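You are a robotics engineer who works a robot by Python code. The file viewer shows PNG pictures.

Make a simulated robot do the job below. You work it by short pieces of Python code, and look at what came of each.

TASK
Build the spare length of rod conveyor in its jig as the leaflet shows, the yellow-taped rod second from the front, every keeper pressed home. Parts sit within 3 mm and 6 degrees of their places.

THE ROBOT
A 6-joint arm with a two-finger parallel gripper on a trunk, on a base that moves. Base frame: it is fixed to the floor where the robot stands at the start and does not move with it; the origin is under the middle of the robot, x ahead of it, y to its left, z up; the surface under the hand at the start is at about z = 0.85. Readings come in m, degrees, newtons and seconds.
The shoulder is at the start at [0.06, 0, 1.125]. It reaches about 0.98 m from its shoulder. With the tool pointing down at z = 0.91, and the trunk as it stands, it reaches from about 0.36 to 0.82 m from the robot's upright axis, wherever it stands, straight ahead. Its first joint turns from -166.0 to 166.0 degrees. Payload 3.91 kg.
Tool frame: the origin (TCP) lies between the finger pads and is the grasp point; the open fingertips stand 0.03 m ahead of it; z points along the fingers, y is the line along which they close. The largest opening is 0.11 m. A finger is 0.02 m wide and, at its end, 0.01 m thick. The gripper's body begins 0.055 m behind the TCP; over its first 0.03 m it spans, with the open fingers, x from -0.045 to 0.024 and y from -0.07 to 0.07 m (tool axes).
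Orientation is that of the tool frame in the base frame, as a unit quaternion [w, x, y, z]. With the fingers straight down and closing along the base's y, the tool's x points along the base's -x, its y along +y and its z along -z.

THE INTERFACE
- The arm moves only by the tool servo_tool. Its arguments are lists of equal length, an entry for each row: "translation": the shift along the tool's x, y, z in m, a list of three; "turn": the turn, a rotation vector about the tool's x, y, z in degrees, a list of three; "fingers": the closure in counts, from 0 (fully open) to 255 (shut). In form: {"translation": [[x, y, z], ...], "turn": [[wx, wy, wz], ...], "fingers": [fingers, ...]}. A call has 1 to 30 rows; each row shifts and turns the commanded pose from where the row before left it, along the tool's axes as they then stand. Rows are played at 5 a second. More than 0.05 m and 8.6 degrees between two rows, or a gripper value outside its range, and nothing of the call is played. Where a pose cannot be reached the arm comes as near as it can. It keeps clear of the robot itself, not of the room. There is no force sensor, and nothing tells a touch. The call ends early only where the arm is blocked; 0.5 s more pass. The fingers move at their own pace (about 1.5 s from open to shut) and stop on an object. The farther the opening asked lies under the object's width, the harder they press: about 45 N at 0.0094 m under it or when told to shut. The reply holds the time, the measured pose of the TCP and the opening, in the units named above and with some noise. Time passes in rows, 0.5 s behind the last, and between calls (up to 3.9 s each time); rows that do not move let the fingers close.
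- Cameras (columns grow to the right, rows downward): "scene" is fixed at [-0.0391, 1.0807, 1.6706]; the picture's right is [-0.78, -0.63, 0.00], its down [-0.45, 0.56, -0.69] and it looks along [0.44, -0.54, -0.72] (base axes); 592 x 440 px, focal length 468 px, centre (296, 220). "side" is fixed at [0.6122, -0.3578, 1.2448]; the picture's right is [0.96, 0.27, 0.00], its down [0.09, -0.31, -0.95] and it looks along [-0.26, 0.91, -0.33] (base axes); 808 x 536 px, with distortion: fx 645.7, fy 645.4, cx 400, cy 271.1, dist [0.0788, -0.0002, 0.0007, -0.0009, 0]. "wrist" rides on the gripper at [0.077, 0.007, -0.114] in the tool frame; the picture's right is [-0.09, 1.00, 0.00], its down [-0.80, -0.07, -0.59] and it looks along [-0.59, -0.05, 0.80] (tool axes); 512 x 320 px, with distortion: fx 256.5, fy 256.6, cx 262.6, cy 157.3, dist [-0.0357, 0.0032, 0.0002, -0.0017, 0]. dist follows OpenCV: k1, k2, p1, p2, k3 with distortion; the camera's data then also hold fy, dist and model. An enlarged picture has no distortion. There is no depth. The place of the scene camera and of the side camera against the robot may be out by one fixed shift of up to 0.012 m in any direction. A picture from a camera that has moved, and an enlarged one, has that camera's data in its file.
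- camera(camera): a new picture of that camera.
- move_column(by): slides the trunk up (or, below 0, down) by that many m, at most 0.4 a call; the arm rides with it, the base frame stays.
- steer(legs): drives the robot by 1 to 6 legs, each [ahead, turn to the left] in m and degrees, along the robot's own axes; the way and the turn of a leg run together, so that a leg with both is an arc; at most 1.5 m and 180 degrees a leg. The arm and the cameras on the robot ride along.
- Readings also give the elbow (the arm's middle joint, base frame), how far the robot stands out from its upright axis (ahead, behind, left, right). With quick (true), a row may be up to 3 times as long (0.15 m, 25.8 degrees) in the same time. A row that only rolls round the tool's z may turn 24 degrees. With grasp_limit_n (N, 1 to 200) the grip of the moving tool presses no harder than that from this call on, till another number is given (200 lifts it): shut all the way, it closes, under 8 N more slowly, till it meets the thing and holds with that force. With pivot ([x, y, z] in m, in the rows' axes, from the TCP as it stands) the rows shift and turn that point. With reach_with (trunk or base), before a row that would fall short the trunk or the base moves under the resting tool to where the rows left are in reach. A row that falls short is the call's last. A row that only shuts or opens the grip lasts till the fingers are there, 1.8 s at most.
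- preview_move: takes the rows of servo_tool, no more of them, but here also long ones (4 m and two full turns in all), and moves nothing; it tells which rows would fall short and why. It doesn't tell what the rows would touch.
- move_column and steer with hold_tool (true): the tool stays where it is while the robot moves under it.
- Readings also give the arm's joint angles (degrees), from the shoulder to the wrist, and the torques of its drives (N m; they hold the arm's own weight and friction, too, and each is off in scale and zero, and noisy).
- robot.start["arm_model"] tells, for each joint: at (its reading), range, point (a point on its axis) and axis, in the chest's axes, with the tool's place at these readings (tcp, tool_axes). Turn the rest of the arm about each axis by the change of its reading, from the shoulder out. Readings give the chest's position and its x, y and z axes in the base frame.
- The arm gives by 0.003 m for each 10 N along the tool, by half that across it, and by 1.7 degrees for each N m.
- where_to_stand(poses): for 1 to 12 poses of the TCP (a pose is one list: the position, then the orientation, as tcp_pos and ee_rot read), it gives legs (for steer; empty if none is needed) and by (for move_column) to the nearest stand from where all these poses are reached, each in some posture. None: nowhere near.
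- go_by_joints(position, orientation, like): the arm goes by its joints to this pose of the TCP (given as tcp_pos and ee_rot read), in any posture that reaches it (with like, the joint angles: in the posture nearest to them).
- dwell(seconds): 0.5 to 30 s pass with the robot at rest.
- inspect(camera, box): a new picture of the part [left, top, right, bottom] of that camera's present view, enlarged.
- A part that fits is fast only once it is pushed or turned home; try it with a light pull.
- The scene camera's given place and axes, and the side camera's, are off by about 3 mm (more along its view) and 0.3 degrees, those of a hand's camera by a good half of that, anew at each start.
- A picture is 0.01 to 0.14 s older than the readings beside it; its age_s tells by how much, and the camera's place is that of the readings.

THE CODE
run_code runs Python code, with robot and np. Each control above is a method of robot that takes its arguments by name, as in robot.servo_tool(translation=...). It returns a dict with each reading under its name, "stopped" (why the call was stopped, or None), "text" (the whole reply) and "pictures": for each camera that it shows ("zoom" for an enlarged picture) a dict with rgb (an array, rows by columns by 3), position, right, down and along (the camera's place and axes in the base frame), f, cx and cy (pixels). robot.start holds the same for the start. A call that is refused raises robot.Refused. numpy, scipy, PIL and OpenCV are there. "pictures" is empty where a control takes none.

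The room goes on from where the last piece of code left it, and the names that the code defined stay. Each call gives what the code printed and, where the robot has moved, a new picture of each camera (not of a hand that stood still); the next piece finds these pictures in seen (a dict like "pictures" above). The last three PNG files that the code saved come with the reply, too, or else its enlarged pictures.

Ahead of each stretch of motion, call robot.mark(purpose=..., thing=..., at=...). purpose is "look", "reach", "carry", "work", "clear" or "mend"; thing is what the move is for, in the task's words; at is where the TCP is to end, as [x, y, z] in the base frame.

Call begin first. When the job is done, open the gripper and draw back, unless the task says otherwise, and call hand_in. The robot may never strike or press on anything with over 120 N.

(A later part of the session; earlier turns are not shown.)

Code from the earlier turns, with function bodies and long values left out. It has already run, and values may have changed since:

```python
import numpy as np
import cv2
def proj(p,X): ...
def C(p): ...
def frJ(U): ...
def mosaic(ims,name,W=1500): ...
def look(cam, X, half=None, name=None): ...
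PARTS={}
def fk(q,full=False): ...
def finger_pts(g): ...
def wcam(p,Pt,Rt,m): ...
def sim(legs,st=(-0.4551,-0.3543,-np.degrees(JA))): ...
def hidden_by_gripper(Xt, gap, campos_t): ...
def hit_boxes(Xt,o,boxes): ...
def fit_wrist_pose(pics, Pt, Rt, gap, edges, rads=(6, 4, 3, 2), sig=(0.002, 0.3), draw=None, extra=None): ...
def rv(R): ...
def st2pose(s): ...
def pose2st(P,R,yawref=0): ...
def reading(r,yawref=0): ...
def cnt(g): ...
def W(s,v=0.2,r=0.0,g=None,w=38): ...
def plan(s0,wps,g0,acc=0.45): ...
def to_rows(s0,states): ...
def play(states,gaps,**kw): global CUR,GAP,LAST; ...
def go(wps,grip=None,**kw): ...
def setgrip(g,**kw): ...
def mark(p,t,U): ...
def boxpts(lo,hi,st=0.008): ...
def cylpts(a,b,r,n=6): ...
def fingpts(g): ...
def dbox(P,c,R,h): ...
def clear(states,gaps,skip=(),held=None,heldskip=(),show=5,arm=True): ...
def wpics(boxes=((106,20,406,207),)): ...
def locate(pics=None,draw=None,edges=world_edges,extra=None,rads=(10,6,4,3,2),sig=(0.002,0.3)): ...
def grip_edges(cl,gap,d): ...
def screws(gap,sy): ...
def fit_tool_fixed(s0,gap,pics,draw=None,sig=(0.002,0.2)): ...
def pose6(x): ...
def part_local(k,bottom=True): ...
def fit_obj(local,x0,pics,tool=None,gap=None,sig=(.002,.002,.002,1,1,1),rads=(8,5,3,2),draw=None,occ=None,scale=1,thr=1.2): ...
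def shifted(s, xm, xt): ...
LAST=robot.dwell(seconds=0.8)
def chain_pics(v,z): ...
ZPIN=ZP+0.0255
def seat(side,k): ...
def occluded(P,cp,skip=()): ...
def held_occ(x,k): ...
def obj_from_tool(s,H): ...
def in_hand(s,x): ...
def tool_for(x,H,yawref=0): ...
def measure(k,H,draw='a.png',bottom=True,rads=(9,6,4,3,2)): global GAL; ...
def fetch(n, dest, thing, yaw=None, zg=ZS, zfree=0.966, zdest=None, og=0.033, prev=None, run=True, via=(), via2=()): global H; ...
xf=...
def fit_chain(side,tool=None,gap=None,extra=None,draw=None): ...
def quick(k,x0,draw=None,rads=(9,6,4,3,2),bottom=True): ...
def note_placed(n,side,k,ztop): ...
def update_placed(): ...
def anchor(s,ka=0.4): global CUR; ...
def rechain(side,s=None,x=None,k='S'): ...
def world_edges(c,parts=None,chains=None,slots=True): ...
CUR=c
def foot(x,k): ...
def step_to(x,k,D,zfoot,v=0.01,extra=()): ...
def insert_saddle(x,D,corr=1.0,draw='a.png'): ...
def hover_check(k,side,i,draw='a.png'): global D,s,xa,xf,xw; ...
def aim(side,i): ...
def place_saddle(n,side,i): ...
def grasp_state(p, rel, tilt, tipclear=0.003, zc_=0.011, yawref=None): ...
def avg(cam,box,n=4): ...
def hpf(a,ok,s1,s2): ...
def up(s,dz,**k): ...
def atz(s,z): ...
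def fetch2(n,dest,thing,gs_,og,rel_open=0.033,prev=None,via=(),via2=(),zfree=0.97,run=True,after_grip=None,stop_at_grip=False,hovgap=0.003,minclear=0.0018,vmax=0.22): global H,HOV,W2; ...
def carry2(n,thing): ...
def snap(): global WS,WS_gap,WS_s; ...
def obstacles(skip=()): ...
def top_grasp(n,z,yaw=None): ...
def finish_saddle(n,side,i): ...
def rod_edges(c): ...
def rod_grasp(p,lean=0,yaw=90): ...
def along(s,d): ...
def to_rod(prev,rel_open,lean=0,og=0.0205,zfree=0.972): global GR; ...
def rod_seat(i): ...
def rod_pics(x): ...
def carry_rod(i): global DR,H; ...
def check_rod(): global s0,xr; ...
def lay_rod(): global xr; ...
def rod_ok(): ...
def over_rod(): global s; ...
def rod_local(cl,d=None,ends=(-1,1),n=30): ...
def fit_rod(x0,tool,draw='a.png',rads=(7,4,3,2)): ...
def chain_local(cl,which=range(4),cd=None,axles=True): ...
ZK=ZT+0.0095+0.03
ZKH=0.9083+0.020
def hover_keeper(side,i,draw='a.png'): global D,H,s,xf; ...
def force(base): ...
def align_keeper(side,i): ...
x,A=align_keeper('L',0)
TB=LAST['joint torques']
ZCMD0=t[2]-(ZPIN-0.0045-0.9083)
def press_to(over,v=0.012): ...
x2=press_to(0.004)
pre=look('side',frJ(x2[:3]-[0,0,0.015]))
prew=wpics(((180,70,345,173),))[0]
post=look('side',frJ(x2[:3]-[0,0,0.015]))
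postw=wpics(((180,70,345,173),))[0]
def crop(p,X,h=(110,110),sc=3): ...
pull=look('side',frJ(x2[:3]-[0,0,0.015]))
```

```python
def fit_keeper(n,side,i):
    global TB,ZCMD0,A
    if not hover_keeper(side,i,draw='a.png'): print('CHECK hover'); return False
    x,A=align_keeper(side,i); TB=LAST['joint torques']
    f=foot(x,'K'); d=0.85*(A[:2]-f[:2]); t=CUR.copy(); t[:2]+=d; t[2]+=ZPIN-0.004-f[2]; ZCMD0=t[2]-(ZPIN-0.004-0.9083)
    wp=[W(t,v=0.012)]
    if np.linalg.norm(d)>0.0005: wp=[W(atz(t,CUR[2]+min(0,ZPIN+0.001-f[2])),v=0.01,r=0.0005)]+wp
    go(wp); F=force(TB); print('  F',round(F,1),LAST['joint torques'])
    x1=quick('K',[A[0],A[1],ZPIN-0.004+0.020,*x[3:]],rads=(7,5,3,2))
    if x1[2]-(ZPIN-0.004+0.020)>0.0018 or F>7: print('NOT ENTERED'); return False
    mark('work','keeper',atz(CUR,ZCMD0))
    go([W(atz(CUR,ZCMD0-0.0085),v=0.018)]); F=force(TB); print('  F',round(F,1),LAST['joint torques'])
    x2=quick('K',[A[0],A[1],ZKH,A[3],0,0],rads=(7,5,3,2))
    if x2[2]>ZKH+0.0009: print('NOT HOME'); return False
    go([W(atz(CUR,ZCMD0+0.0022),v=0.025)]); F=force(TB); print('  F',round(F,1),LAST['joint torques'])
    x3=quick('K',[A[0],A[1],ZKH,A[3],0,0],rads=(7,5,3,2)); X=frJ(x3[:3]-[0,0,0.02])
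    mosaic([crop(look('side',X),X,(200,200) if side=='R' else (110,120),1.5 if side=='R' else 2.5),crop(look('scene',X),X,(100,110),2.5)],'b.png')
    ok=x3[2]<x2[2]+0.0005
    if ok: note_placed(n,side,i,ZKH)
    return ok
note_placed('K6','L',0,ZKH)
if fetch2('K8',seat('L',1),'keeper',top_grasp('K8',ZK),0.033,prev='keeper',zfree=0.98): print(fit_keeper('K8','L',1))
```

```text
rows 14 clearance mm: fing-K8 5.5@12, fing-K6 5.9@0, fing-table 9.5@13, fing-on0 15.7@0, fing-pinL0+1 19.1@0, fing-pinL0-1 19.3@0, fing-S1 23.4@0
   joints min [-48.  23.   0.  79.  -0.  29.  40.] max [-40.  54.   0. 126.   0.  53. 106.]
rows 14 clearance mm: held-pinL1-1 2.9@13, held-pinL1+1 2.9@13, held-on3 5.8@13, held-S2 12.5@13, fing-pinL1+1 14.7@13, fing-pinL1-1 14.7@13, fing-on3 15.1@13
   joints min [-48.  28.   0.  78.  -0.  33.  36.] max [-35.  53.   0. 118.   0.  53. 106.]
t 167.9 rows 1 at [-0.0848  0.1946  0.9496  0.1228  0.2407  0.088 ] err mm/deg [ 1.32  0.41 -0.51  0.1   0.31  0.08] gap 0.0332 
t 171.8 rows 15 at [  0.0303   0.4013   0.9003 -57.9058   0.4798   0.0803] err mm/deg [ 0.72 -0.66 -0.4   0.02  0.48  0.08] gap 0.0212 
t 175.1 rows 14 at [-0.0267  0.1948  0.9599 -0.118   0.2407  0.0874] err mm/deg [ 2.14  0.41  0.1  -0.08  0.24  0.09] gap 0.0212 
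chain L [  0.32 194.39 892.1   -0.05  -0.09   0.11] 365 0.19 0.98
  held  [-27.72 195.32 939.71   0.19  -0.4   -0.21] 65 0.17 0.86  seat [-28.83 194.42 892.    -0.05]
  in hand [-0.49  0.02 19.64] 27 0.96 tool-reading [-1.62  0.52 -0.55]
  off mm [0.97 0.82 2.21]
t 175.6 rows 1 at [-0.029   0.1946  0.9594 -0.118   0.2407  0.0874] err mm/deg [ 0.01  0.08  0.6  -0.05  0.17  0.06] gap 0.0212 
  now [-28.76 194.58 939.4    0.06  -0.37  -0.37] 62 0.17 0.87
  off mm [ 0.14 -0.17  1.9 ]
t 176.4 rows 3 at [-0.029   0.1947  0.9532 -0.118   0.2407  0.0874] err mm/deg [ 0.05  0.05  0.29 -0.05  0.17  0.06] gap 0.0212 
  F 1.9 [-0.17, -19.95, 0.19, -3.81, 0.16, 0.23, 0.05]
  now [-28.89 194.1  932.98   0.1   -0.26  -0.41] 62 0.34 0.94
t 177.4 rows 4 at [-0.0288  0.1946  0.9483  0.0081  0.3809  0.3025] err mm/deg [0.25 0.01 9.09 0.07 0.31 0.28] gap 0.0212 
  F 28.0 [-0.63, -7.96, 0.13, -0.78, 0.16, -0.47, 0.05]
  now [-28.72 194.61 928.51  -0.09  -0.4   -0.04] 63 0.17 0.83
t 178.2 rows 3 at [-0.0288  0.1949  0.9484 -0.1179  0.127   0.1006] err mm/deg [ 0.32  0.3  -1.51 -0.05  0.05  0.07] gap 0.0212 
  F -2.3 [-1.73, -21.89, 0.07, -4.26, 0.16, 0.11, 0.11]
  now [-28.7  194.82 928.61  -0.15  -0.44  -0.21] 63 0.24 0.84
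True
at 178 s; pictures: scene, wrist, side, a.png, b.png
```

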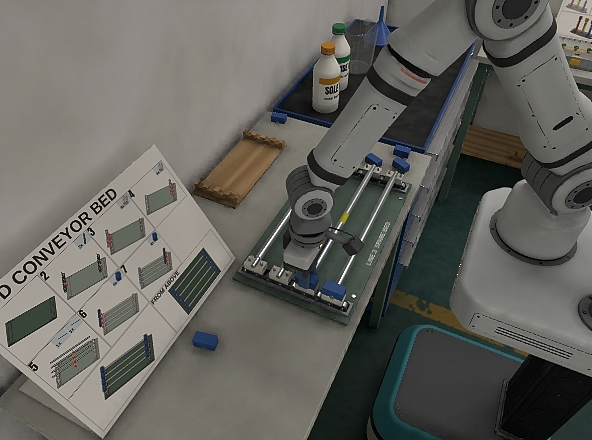

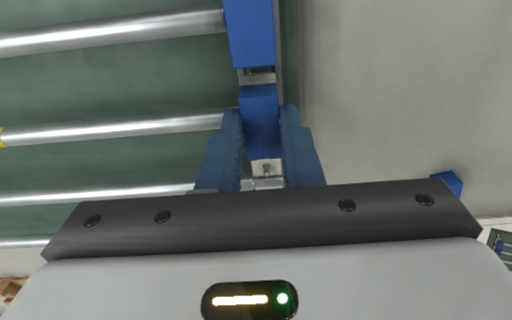

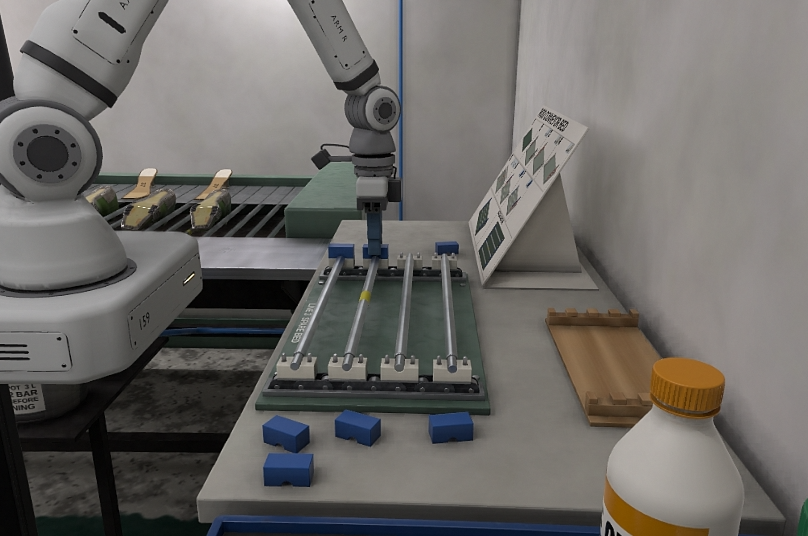

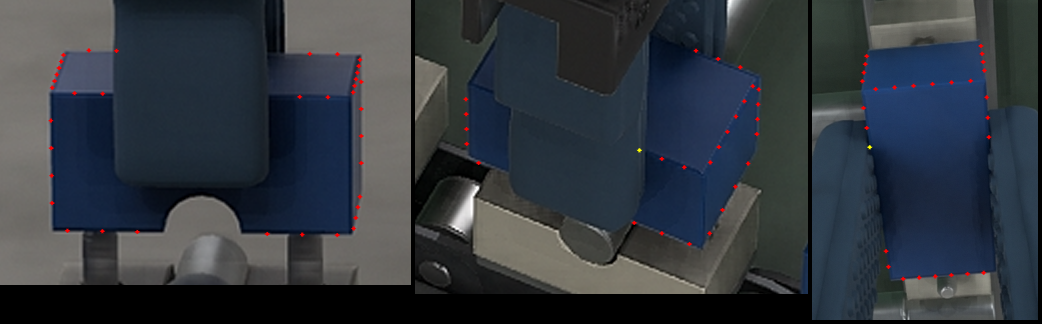

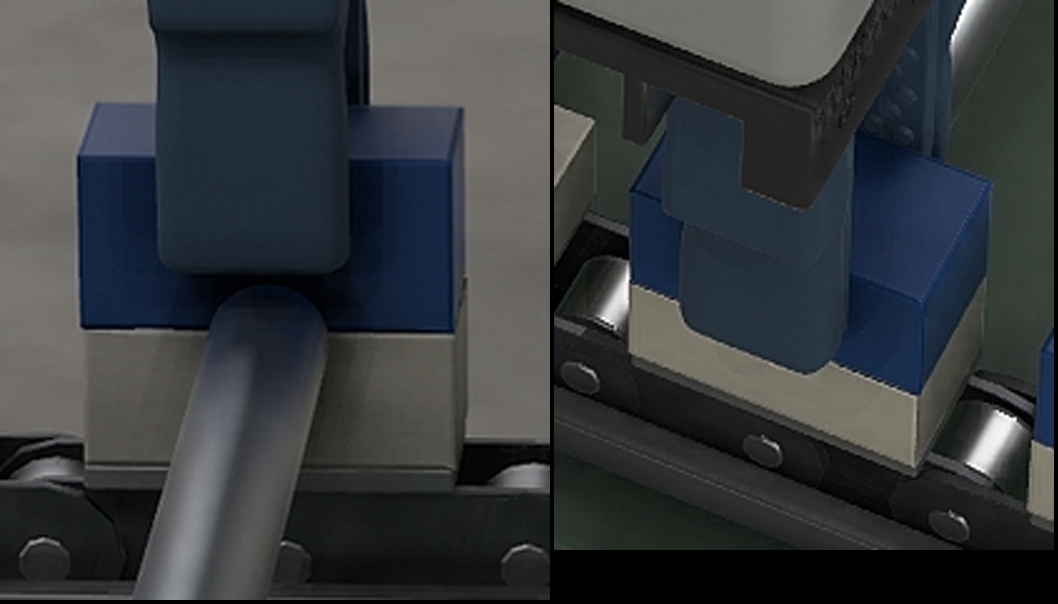

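```python
import inspect as _i
PULL=0.0027
def fit_keeper(n,side,i):
    global TB,ZCMD0,A
    if not hover_keeper(side,i,draw='a.png'): print('CHECK hover'); return False
    x,A=align_keeper(side,i); TB=LAST['joint torques']
    f=foot(x,'K'); d=0.85*(A[:2]-f[:2]); t=CUR.copy(); t[:2]+=d; t[2]+=ZPIN-0.004-f[2]; ZCMD0=t[2]-(ZPIN-0.004-0.9085)
    wp=[W(t,v=0.012)]
    if np.linalg.norm(d)>0.0005: wp=[W(atz(t,CUR[2]+min(0,ZPIN+0.001-f[2])),v=0.01,r=0.0005)]+wp
    go(wp); F=force(TB); print('  F',round(F,1),LAST['joint torques'])
    x1=quick('K',[A[0],A[1],ZPIN-0.004+0.020,*x[3:]],rads=(7,5,3,2))
    if x1[2]-(ZPIN-0.004+0.020)>0.0018 or F>7: print('NOT ENTERED'); return False
    ZCMD0=CUR[2]-(x1[2]-0.9285)
    mark('work','keeper',atz(CUR,ZCMD0))
    go([W(atz(CUR,ZCMD0-0.009),v=0.018)]); F=force(TB); print('  F',round(F,1),LAST['joint torques'])
    x2=quick('K',[A[0],A[1],ZKH,A[3],0,0],rads=(7,5,3,2))
    if x2[2]>ZKH+0.0009: print('NOT HOME'); return False
    go([W(atz(CUR,ZCMD0+0.0024),v=0.025)]); F=force(TB); print('  F',round(F,1),LAST['joint torques'])
    x3=quick('K',[A[0],A[1],ZKH,A[3],0,0],rads=(7,5,3,2)); X=frJ(x3[:3]-[0,0,0.02])
    mosaic([crop(look('side',X),X,(200,200) if side=='R' else (110,120),1.5 if side=='R' else 2.5),crop(look('scene',X),X,(100,110),2.5)],'b.png')
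    ok=x3[2]<x2[2]+0.0005
    if ok: note_placed(n,side,i,ZKH)
    return ok
if fetch2('K7',seat('L',2),'keeper',top_grasp('K7',ZK),0.033,prev='keeper',zfree=0.98): print(fit_keeper('K7','L',2))
```

```text
rows 12 clearance mm: fing-K8 5.4@0, fing-K7 5.5@10, fing-table 9.5@11, fing-on3 14.7@0, fing-pinL1-1 18.2@0, fing-pinL1+1 18.3@0, fing-S2 22.0@0
   joints min [-42.  28.   0.  71.  -0.  32.  30.] max [-36.  58.   0. 118.   0.  57.  36.]
rows 11 clearance mm: held-pinL2-1 2.9@10, held-pinL2+1 2.9@10, held-on1 5.8@10, held-S4 12.5@10, fing-pinL2-1 14.9@10, fing-pinL2+1 14.9@10, fing-on1 15.3@10
   joints min [-42.  33.   0.  70.  -0.  37.  30.] max [-32.  57.   0. 109.   0.  57.  32.]
t 179.0 rows 1 at [-0.0302  0.1939  0.9495 -0.1179  0.127   0.1006] err mm/deg [-1.15 -0.69 -0.41 -0.05  0.05  0.07] gap 0.0333 
t 182.5 rows 13 at [ 0.0982  0.3744  0.9009 11.3966  0.3438 -0.0051] err mm/deg [ 1.29  0.03  0.2  -0.33  0.34 -0.01] gap 0.0212 
t 185.1 rows 11 at [ 0.0302  0.1948  0.9599  0.123   0.2278 -0.0259] err mm/deg [ 0.75  0.4  -0.08  0.18  0.23 -0.03] gap 0.0212 
chain L [  0.24 194.41 892.09  -0.06  -0.09  -0.06] 304 0.18 0.99
  held  [ 29.54 193.84 939.56   0.64  -0.29  -0.19] 59 0.23 0.97  seat [ 29.39 194.38 892.    -0.06]
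  in hand [ 0.15  0.06 20.  ] 27 0.96 tool-reading [-0.61 -0.98 -0.34]
  off mm [ 0.05 -0.6   2.06]
t 186.0 rows 3 at [ 0.0287  0.1939  0.9573  0.1236  0.4427 -0.1657] err mm/deg [-0.9  -0.87  3.7   0.12  0.37 -0.16] gap 0.0212 
  F 4.6 [-0.76, -19.72, 0.02, -3.64, 0.16, 0.02, 0.08]
  now [ 28.9  194.94 936.4    0.66  -0.11  -0.16] 63 0.16 0.95
NOT ENTERED
False
at 186 s; pictures: scene, wrist, side, a.png
```

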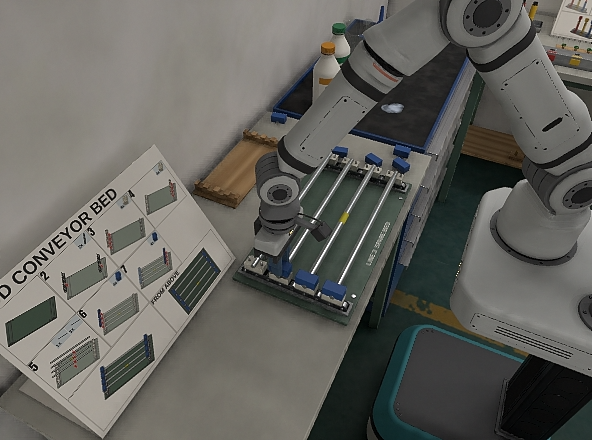

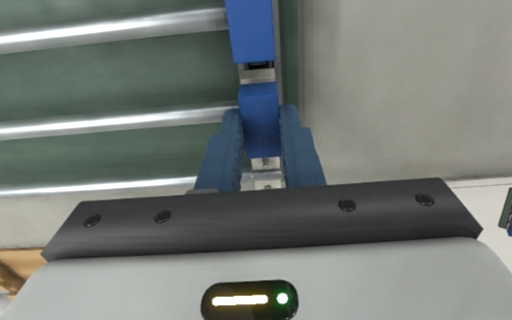

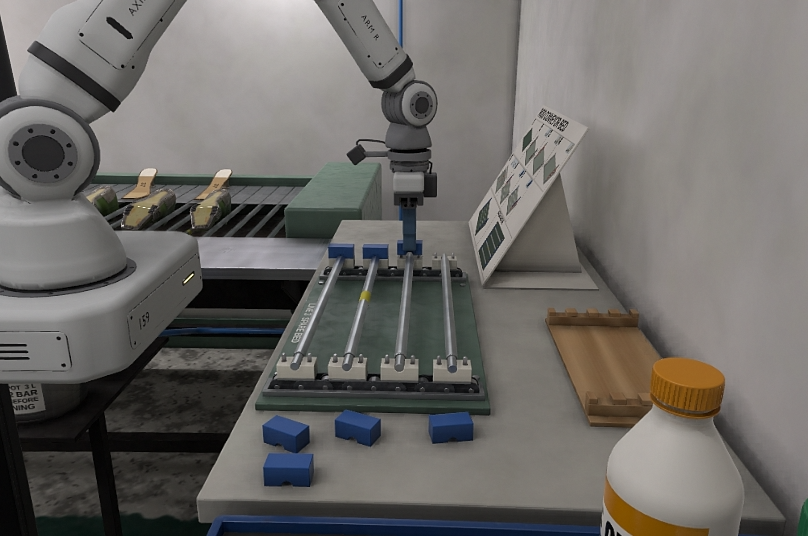

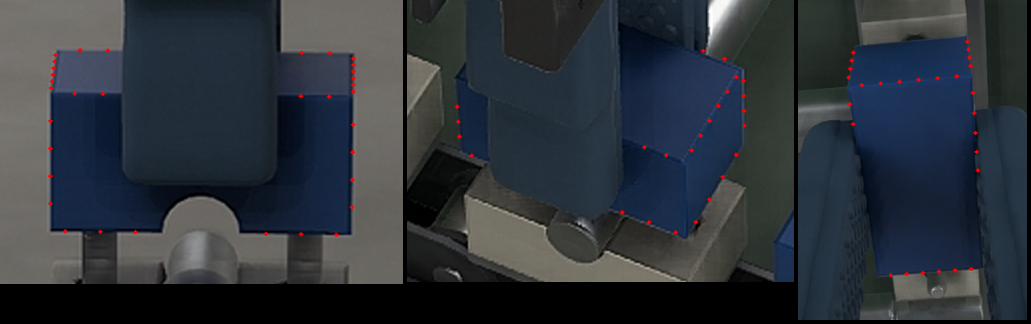

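```python
mark('mend','keeper',CUR)
t=CUR.copy(); t[0]+=0.0006; t[1]-=0.0007; t[3]-=0.4
go([W(t,v=0.004)]); print(force(TB),LAST['joint torques'])
x1=quick('K',[A[0],A[1],0.935,0.3,-0.2,-0.2],rads=(9,7,5,3,2),draw='a.png')
```

```text
t 186.5 rows 2 at [ 0.03    0.1937  0.9538 -0.4587  0.4416 -0.1678] err mm/deg [-0.21 -0.37  0.2  -0.06  0.37 -0.16] gap 0.0212 
-0.15712733648540975 [-0.58, -22.12, 0.27, -3.44, 0.15, 0.41, 0.06]
  now [ 29.15 194.46 933.93   0.13  -0.03  -0.15] 63 0.22 0.94
at 187 s; pictures: scene, wrist, side, a.png
```

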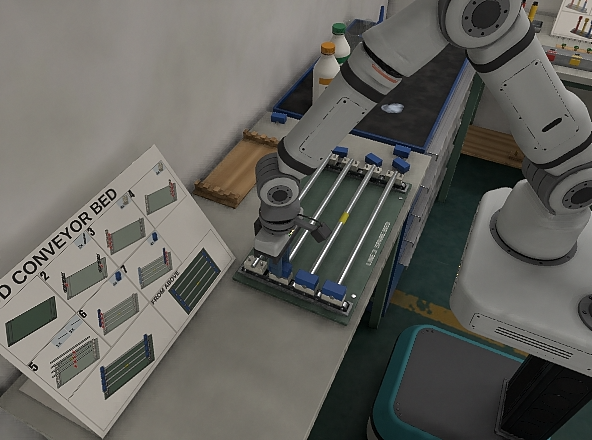

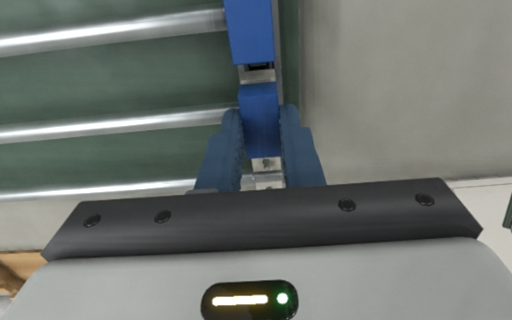

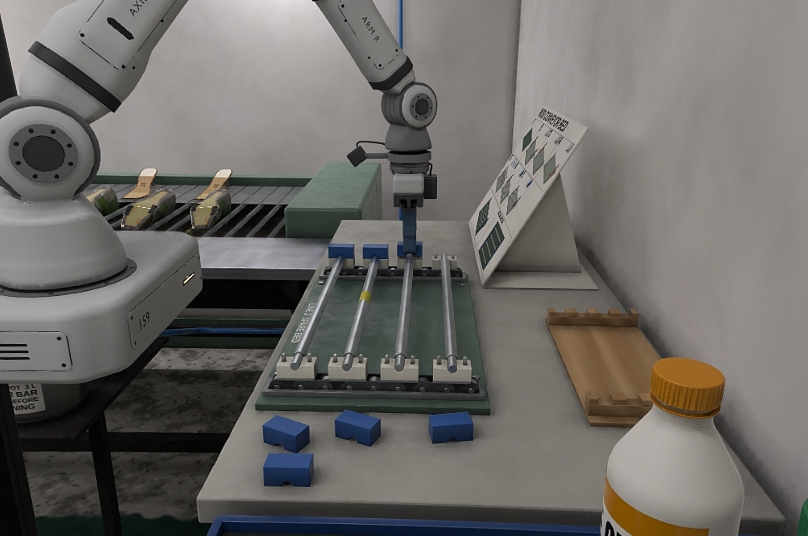

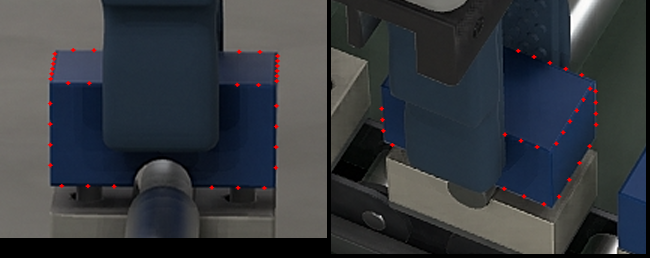

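```python
def press_home(n,side,i,x1):
    global ZCMD0
    ZCMD0=CUR[2]-(x1[2]-0.9285)
    mark('work','keeper',atz(CUR,ZCMD0))
    go([W(atz(CUR,ZCMD0-0.009),v=0.018)]); F=force(TB); print('  F',round(F,1),LAST['joint torques'])
    x2=quick('K',[A[0],A[1],ZKH,A[3],0,0],rads=(7,5,3,2))
    if x2[2]>ZKH+0.0009: print('NOT HOME'); return False
    go([W(atz(CUR,ZCMD0+0.0024),v=0.025)]); F=force(TB); print('  F',round(F,1),LAST['joint torques'])
    x3=quick('K',[A[0],A[1],ZKH,A[3],0,0],rads=(7,5,3,2)); X=frJ(x3[:3]-[0,0,0.02])
    mosaic([crop(look('side',X),X,(200,200) if side=='R' else (110,120),1.5 if side=='R' else 2.5),crop(look('scene',X),X,(100,110),2.5)],'b.png')
    ok=x3[2]<x2[2]+0.0005
    if ok: note_placed(n,side,i,ZKH)
    return ok
def align_keeper(side,i):
    x=xf; A=seat(side,i)
    for it in range(2):
        if np.linalg.norm(foot(x,'K')[:2]-A[:2])<0.0009 and abs(x[3]-A[3])<0.8: break
        go([W(step_to(x,'K',A,ZPIN+0.0015),v=0.01)])
        x=quick('K',[A[0],A[1],ZPIN+0.0015+0.020,*x[3:]],rads=(7,5,3,2)); print('  off mm',np.round((foot(x,'K')-[A[0],A[1],ZPIN])*1000,2))
    return x,A
def fit_keeper(n,side,i):
    global TB,A
    if not hover_keeper(side,i,draw='a.png'): print('CHECK hover'); return False
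    x,A=align_keeper(side,i); TB=LAST['joint torques']
    f=foot(x,'K'); d=0.7*(A[:2]-f[:2]); t=CUR.copy(); t[:2]+=d; t[2]+=ZPIN-0.004-f[2]
    wp=[W(t,v=0.012)]
    if np.linalg.norm(d)>0.0004: wp=[W(atz(t,CUR[2]+min(0,ZPIN+0.001-f[2])),v=0.01,r=0.0005)]+wp
    go(wp); F=force(TB); print('  F',round(F,1),LAST['joint torques'])
    x1=quick('K',[A[0],A[1],ZPIN-0.003+0.020,*x[3:]],rads=(9,7,5,3,2))
    if x1[2]-(ZPIN-0.004+0.020)>0.0018 or F>7: print('NOT ENTERED',x1); return False
    return press_home(n,side,i,x1)
print(press_home('K7','L',2,x1))
```

```text
t 187.7 rows 5 at [ 0.0299  0.1935  0.9489 -0.4592  0.3414 -0.0405] err mm/deg [-0.26 -0.56  9.73 -0.06  0.27 -0.03] gap 0.0212 
  F 20.8 [-0.92, -11.47, 0.15, 0.56, 0.27, 0.64, 0.04]
  now [ 29.46 194.51 928.46   0.26  -0.16  -0.05] 66 0.22 0.95
t 188.7 rows 3 at [ 0.0285  0.1949  0.9502 -0.4592  0.3414 -0.0405] err mm/deg [-1.69  0.8  -0.37 -0.06  0.27 -0.03] gap 0.0212 
  F -9.6 [-0.39, -26.93, -0.14, -5.21, -0.08, 0.23, 0.12]
  now [ 28.59 194.42 928.92   0.14  -0.25  -0.01] 63 0.18 0.92
True
at 189 s; pictures: scene, wrist, side, b.png
```

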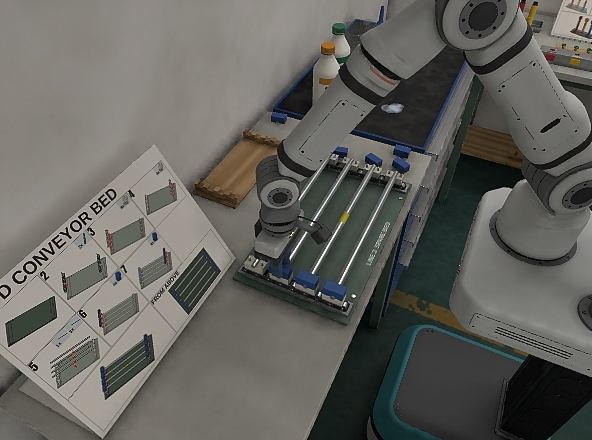

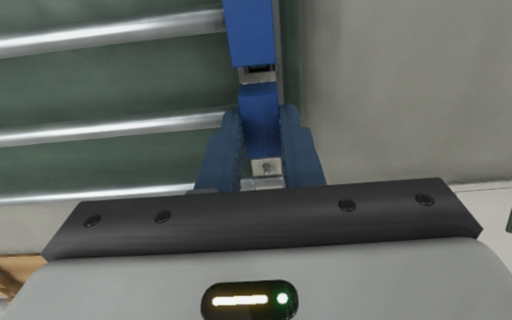

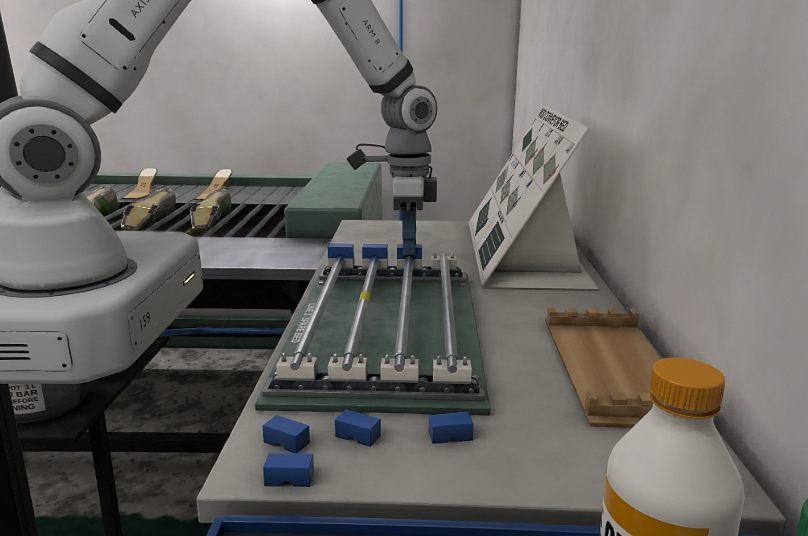

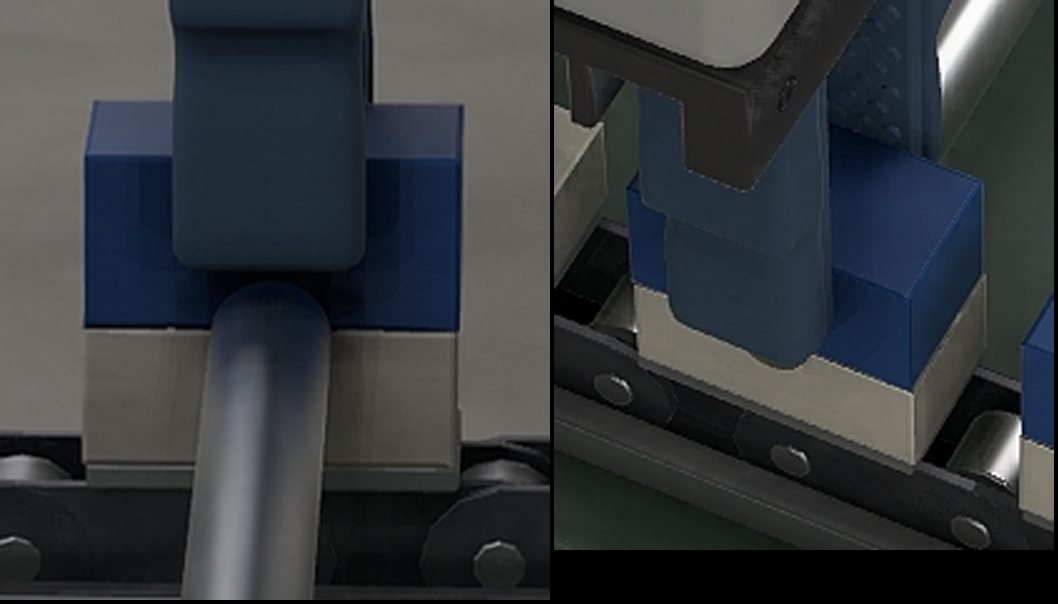

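```python
def press_home(n,side,i,x1):
    global ZCMD0
    ZCMD0=CUR[2]-(x1[2]-0.9285)
    mark('work','keeper',atz(CUR,ZCMD0))
    go([W(atz(CUR,ZCMD0-0.009),v=0.018)]); F=force(TB); print('  F',round(F,1),LAST['joint torques'])
    x2=quick('K',[A[0],A[1],ZKH,A[3],0,0],rads=(7,5,3,2))
    if x2[2]>ZKH+0.0009: print('NOT HOME'); return False
    go([W(atz(CUR,ZCMD0+0.0017),v=0.025)]); F=force(TB); print('  F',round(F,1),LAST['joint torques'])
    x3=quick('K',[A[0],A[1],ZKH,A[3],0,0],rads=(7,5,3,2)); X=frJ(x3[:3]-[0,0,0.02])
    mosaic([crop(look('side',X),X,(200,200) if side=='R' else (110,120),1.5 if side=='R' else 2.5),crop(look('scene',X),X,(100,110),2.5)],'b.png')
    ok=x3[2]<x2[2]+0.0005
    if ok: note_placed(n,side,i,ZKH)
    return ok
if fetch2('K4',seat('L',3),'keeper',top_grasp('K4',ZK),0.033,prev='keeper',zfree=0.985): print(fit_keeper('K4','L',3))
```

```text
rows 17 clearance mm: fing-K4 5.5@15, fing-K7 6.1@0, fing-table 9.5@16, fing-jig 13.6@16, fing-on1 16.8@0, fing-pinL2+1 19.5@0, fing-pinL2-1 19.8@0
   joints min [-32.  27.   0. 106.  -0.  32. -32.] max [ 22.  42.   0. 117.   0.  40.  32.]
rows 18 clearance mm: held-pinL3-1 2.9@17, held-pinL3+1 2.9@17, held-on2 6.0@17, held-S3 12.5@17, fing-pinL3-1 14.9@17, fing-pinL3+1 14.9@17, fing-on2 15.4@17
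   joints min [-28.  30.   0.  98.  -0.  33. -32.] max [ 22.  41.   0. 112.   0.  44.  29.]
t 189.5 rows 1 at [ 0.0287  0.1937  0.9528 -0.4594 -0.027  -0.2276] err mm/deg [-1.45 -0.39  2.23 -0.06 -0.1  -0.22] gap 0.033 
t 194.0 rows 18 at [ 0.0831 -0.2675  0.9037 10.4521  0.0079  0.3437] err mm/deg [-2.09 -1.97  3.   -0.28  0.01  0.34] gap 0.0215 
t 198.1 rows 18 at [ 0.0859  0.1934  0.9614 -0.1178  0.0263  0.2276] err mm/deg [-1.82 -0.88  1.42 -0.06  0.03  0.23] gap 0.0215 
chain L [ -0.77 194.36 892.1   -0.03  -0.07  -0.02] 265 0.17 0.99
  held  [ 87.6  193.59 939.32  -0.36  -0.04  -0.09] 65 0.2 0.95  seat [ 86.68 194.31 892.    -0.03]
  in hand [-1.88  0.02 21.48] 26 0.96 tool-reading [-0.15  0.06 -0.6 ]
  off mm [ 0.9  -0.76  1.82]
t 198.5 rows 1 at [ 0.0859  0.1942  0.9598 -0.1176 -0.0874  0.2407] err mm/deg [ 1.09  0.01 -0.86 -0.04 -0.1   0.17] gap 0.0215 
  now [ 87.35 194.62 939.18  -0.21   0.01  -0.12] 59 0.23 0.95
  off mm [0.67 0.26 1.68]
t 199.4 rows 3 at [ 0.0846  0.1937  0.9545 -0.1178  0.0263  0.2276] err mm/deg [ 0.21 -0.32 -0.48 -0.04  0.02  0.16] gap 0.0215 
  F -1.5 [-0.13, -24.85, -0.06, -4.32, 0.12, 0.04, 0.07]
  now [ 86.54 194.04 933.28  -0.17  -0.13  -0.08] 63 0.18 0.89
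t 200.4 rows 4 at [ 0.0847  0.1945  0.9498 -0.2315  0.2276 -0.0266] err mm/deg [ 0.3   0.48  8.6  -0.16  0.22 -0.09] gap 0.0215 
  F 18.9 [-1.82, -13.54, 0.27, -1.75, 0.32, -0.62, 0.12]
  now [ 86.77 194.23 928.4   -0.15   0.14  -0.12] 63 0.23 0.95
t 201.2 rows 3 at [ 0.0847  0.1945  0.9499 -0.2316  0.1138 -0.0133] err mm/deg [ 0.3   0.48 -2.   -0.16  0.11 -0.08] gap 0.0215 
  F -6.4 [-0.54, -27.58, 0.11, -5.21, 0.04, 0.14, 0.13]
  now [ 86.79 194.23 928.42  -0.14   0.06  -0.09] 63 0.22 0.92
True
at 201 s; pictures: scene, wrist, side, a.png, b.png
```

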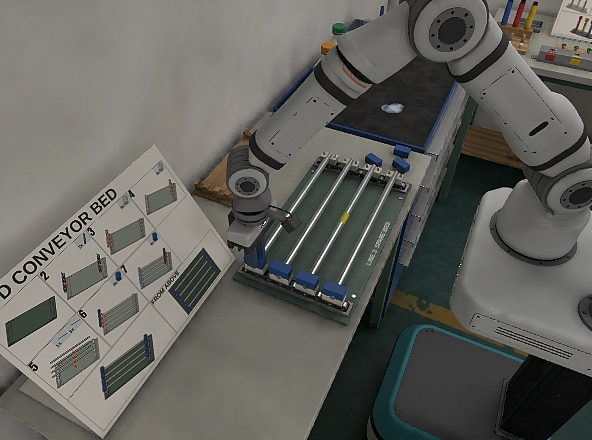

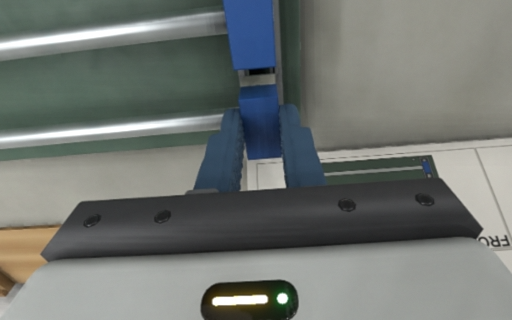

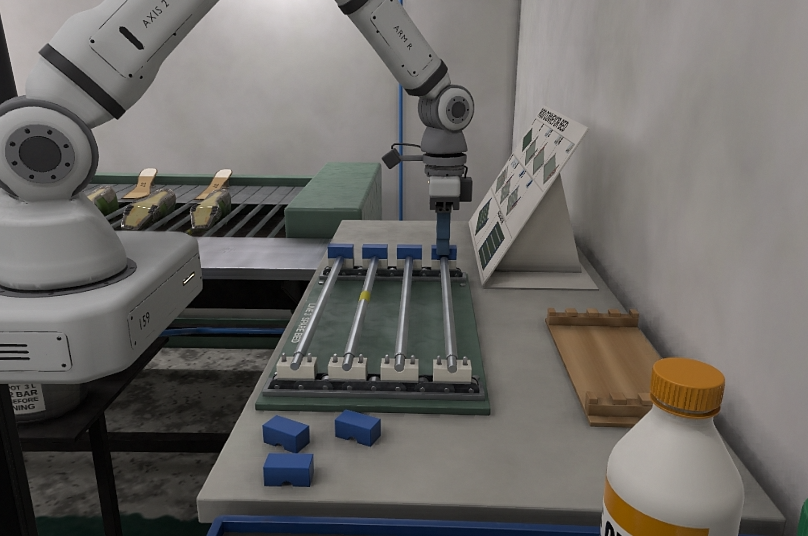

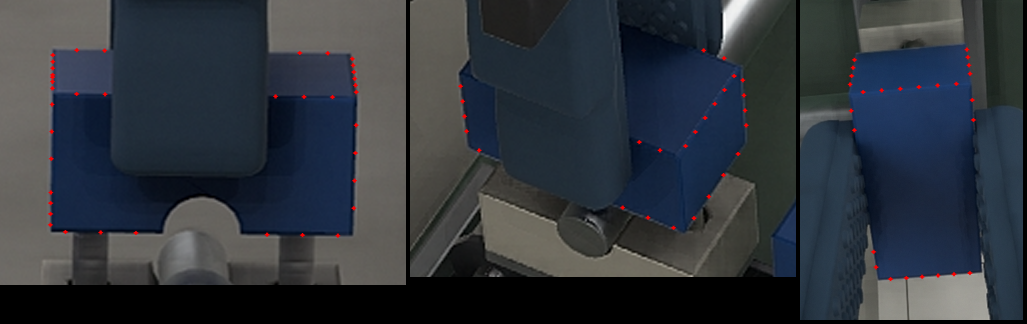

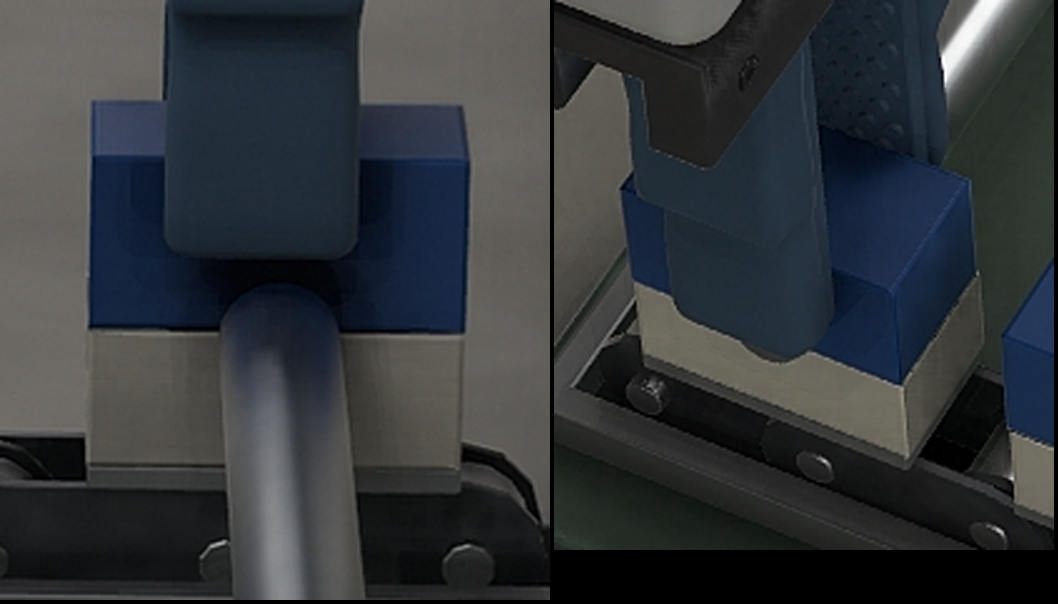

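```python
for n in('K5','K1','K2','K3'):
    p0=PARTS[n].copy(); pics=[look('scene',frJ(p0[:3]))]+([look('side',frJ(p0[:3]))] if n!='K5' else [])
    xx,inf=fit_obj(part_local('K'),list(p0)+[0,0],pics,reading(LAST),0.021,rads=(4,3,2),sig=(.002,.002,.0002,2,.01,.01),occ=lambda P,cp: occluded(P,cp,skip=(n,))); print(n,p0,xx[:4],inf['n'],inf['inl'])
    if inf['n']>25 and inf['inl']>0.75: PARTS[n]=xx[:4]
if fetch2('K5',seat('R',3),'keeper',top_grasp('K5',ZK),0.033,prev='keeper',zfree=0.985,via=[W([0.12,0.05,0.99,2],v=0.22,r=0.06)]): print(fit_keeper('K5','R',3))
```

```text
K5 [ 0.3089 -0.3375  0.8812  7.8819] [ 0.3088 -0.3373  0.8812  7.7045] 10 0.9
K1 [-0.0668 -0.3414  0.8813  0.1313] [-0.0668 -0.3415  0.8813  0.1465] 99 0.83
K2 [ -0.082   -0.2836   0.8814 -26.7418] [ -0.0819  -0.2836   0.8814 -26.8705] 100 0.81
K3 [ -0.0105  -0.2699   0.8813 -23.8506] [ -0.0107  -0.2698   0.8813 -24.1241] 93 0.78
rows 20 clearance mm: fing-K5 5.5@18, fing-K4 6.7@0, arm-wall 7.8@16, fing-table 9.5@19, fing-trolley 11.9@19, fing-on2 17.9@0, fing-pinL3-1 20.3@0
   joints min [-29.  34.   0.  33.  -0.  42. -28.] max [ 20.  76.   0. 102.   0.  77.  29.]
rows 14 clearance mm: held-pinR3-1 2.9@13, held-pinR3+1 2.9@13, held-on2 6.0@13, arm-wall 7.8@2, held-S8 12.5@13, fing-pinR3-1 14.9@13, fing-pinR3+1 14.9@13
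   joints min [ 14.  32.   0.  33.  -0.  37. -28.] max [ 20.  75.   0. 109.   0.  76. -14.]
t 202.0 rows 1 at [ 0.0856  0.1923  0.9531 -0.2317  0.1271  0.1005] err mm/deg [ 1.21 -1.78  1.2  -0.16  0.12  0.03] gap 0.0332 
t 207.1 rows 21 at [ 0.3091 -0.338   0.901   7.8897 -0.1145  0.0052] err mm/deg [ 0.25 -0.55  0.3   0.01 -0.11  0.01] gap 0.021 
t 210.4 rows 14 at [ 0.0893 -0.1942  0.9619  0.0092 -0.3417  0.0392] err mm/deg [ 1.26  0.85  1.9   0.1  -0.34  0.04] gap 0.021 
chain R [   0.56 -194.96  892.     -0.09   -0.08    0.03] 364 0.2 0.97
  held  [  89.21 -194.22  940.65   -0.11   -0.09   -0.61] 65 0.33 0.91  seat [  88.01 -195.09  892.     -0.09]
  in hand [ 0.68  0.06 20.15] 25 1.0 tool-reading [ 0.74 -0.09 -1.09]
  off mm [1.17 0.66 3.16]
t 211.2 rows 2 at [ 0.0888 -0.195   0.9578  0.1231 -0.3417  0.0388] err mm/deg [ 0.15 -0.08 -1.68  0.18 -0.24  0.03] gap 0.021 
  now [  87.83 -194.6   937.55   -0.3     0.19   -0.7 ] 65 0.28 0.89
  off mm [-0.11  0.25  0.05]
t 211.9 rows 2 at [ 0.0879 -0.1954  0.9558  0.123  -0.2278  0.0259] err mm/deg [-0.84 -0.31  0.38  0.18 -0.13  0.01] gap 0.021 
  F 0.5 [-0.79, -22.0, 0.06, -3.28, 0.1, 0.76, 0.1]
  now [  87.8  -195.06  934.44   -0.12   -0.15   -1.  ] 65 0.3 0.97
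t 213.2 rows 5 at [ 0.0877 -0.1951  0.949   0.0089  0.2409  0.0878] err mm/deg [-0.97  0.02  8.51  0.07  0.34  0.08] gap 0.021 
  F 24.9 [1.08, -9.63, -0.06, 0.2, -0.25, 0.17, 0.04]
  now [  87.98 -195.39  928.18   -0.14    0.27    0.02] 67 0.32 0.96
t 214.2 rows 3 at [ 0.0875 -0.1952  0.949   0.0091  0.1139 -0.0131] err mm/deg [-1.21 -0.13 -2.19  0.07  0.22 -0.02] gap 0.021 
  F -4.4 [0.24, -24.48, 0.2, -4.31, -0.08, 0.28, 0.03]
  now [  87.88 -195.53  928.24   -0.33    0.22    0.05] 66 0.23 0.95
True
at 214 s; pictures: scene, wrist, side, a.png, b.png
```

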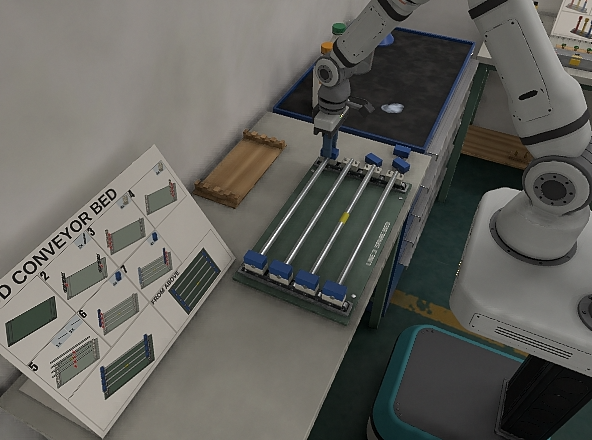

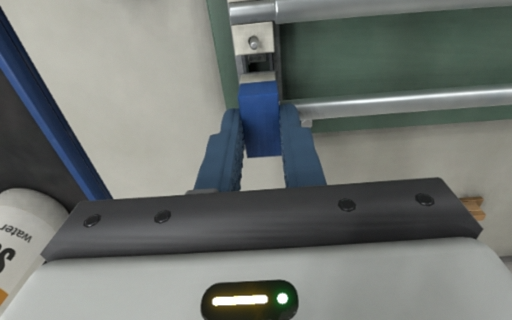

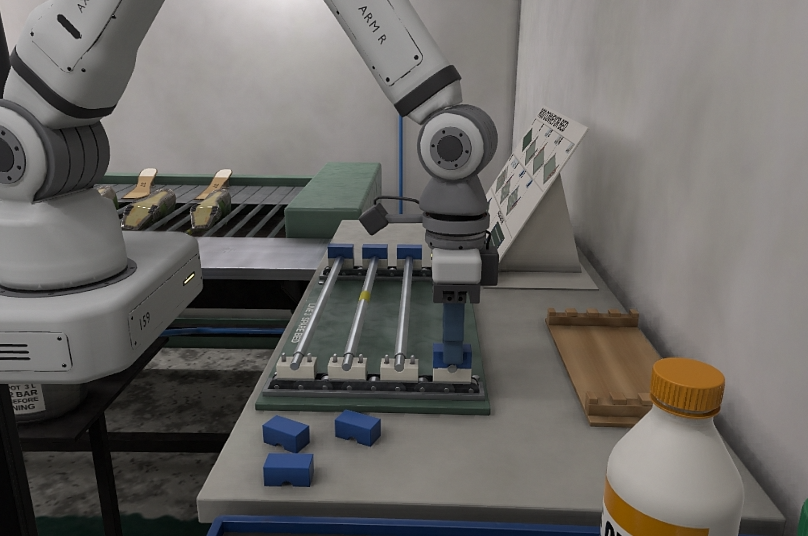

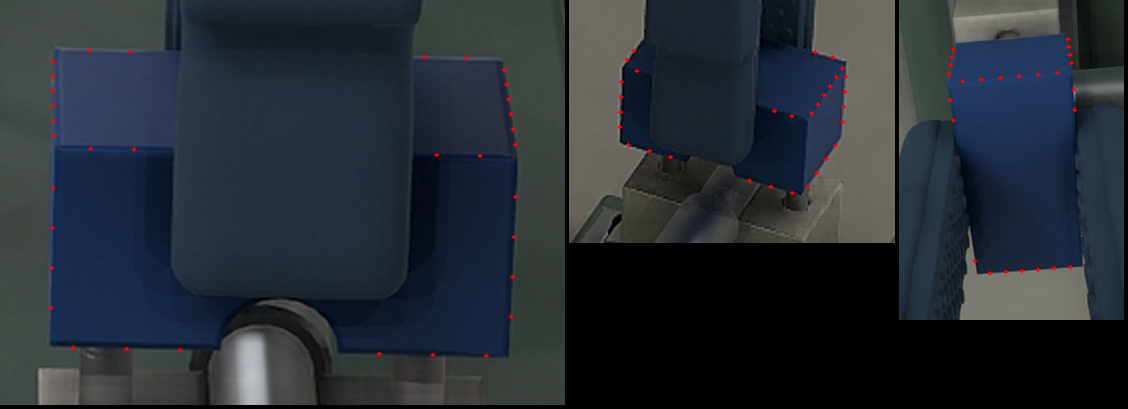

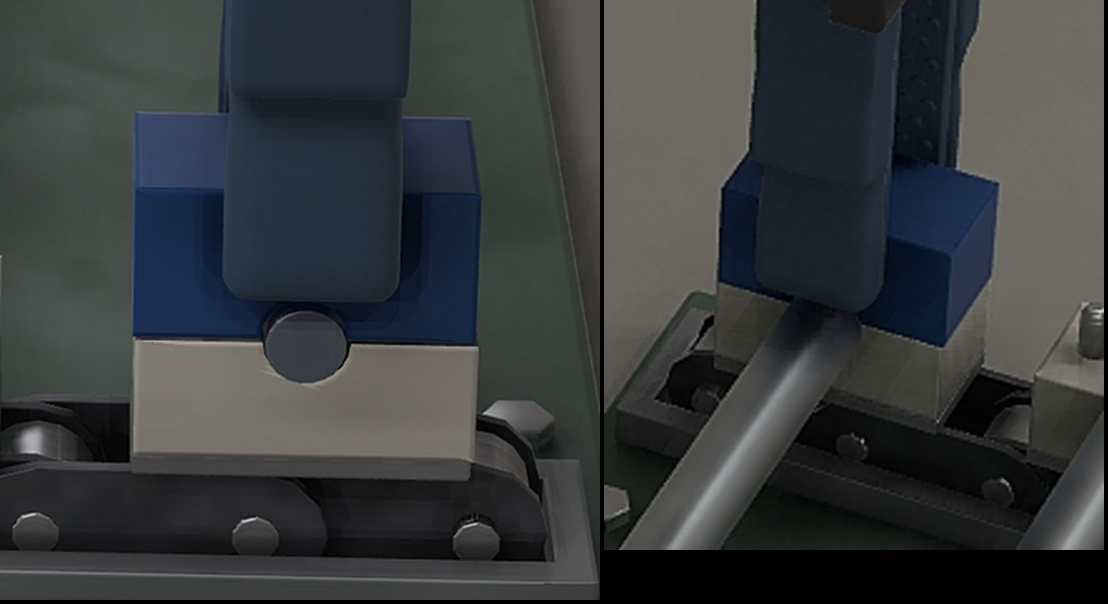

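```python
if fetch2('K3',seat('R',2),'keeper',top_grasp('K3',ZK),0.033,prev='keeper',zfree=0.98): print(fit_keeper('K3','R',2))
```

```text
rows 10 clearance mm: fing-K3 5.5@8, fing-K5 6.0@0, fing-table 9.5@9, fing-on2 16.2@0, fing-jig 17.5@9, fing-pinR3+1 19.3@0, fing-pinR3-1 19.4@0
   joints min [ 14.  26.   0. 109.  -0.  23. -14.] max [ 27.  35.   0. 122.   0.  39.  -2.]
rows 10 clearance mm: held-pinR2-1 2.9@9, held-pinR2+1 2.9@9, held-on1 5.8@9, held-S6 12.5@9, fing-pinR2-1 14.8@9, fing-pinR2+1 14.8@9, fing-on1 15.2@9
   joints min [ 16.  25.   0. 120.  -0.  24. -15.] max [ 27.  34.   0. 122.   0.  34.  -2.]
t 214.9 rows 1 at [ 0.0881 -0.1966  0.9514  0.0091  0.1139 -0.0131] err mm/deg [-0.6  -1.5   0.21  0.07  0.22 -0.02] gap 0.0333 
t 218.0 rows 11 at [ -0.0136  -0.2696   0.8999 -24.2252   0.1453   0.0719] err mm/deg [-2.85  0.18 -0.8  -0.1   0.15  0.07] gap 0.0213 
t 220.4 rows 10 at [ 0.0287 -0.1964  0.958  -0.1177 -0.1006  0.127 ] err mm/deg [-1.03 -1.44 -1.92 -0.03 -0.1   0.13] gap 0.0213 
chain R [  -0.15 -195.16  892.     -0.2    -0.08    0.02] 295 0.17 0.97
  held  [  30.6  -195.37  939.88   -0.01   -0.43   -0.08] 72 0.29 0.89  seat [  29.   -195.26  892.     -0.2 ]
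  in hand [-1.54  0.17 17.82] 32 0.97 tool-reading [ 0.41  0.88 -0.3 ]
  off mm [ 1.45 -0.13  2.38]
t 220.9 rows 1 at [ 0.0273 -0.1947  0.9573 -0.1177 -0.1006  0.127 ] err mm/deg [-0.17  1.01  0.39 -0.02 -0.07  0.09] gap 0.0213 
  now [  29.48 -195.16  939.24    0.3    -0.51   -0.23] 71 0.31 0.89
  off mm [0.3  0.02 1.74]
t 221.8 rows 3 at [ 0.0271 -0.1958  0.9521 -0.2317  0.0266  0.2276] err mm/deg [-0.21 -0.05  0.93 -0.13  0.06  0.19] gap 0.0213 
  F 0.6 [0.46, -19.07, 0.03, -3.11, -0.05, 0.38, 0.09]
  now [  28.74 -195.55  933.68   -0.06   -0.08   -0.45] 67 0.26 0.94
t 223.0 rows 5 at [ 0.0267 -0.1953  0.9471 -0.232   0.1536  0.3281] err mm/deg [-0.61  0.45 10.11 -0.13  0.18  0.29] gap 0.0213 
  F 26.1 [0.28, -7.67, 0.08, -0.12, -0.2, 0.08, 0.11]
  now [  28.94 -195.57  928.19   -0.     -0.03    0.06] 70 0.31 0.9
t 224.0 rows 3 at [ 0.0263 -0.1949  0.9482 -0.2316  0.0133  0.1138] err mm/deg [-1.03  0.86  0.51 -0.13  0.04  0.08] gap 0.0213 
  F -3.5 [-0.91, -20.92, -0.09, -3.86, 0.01, 0.69, 0.1]
  now [  28.36 -195.57  928.27   -0.15   -0.01    0.16] 69 0.37 0.91
True
at 224 s; pictures: scene, wrist, side, a.png, b.png
```

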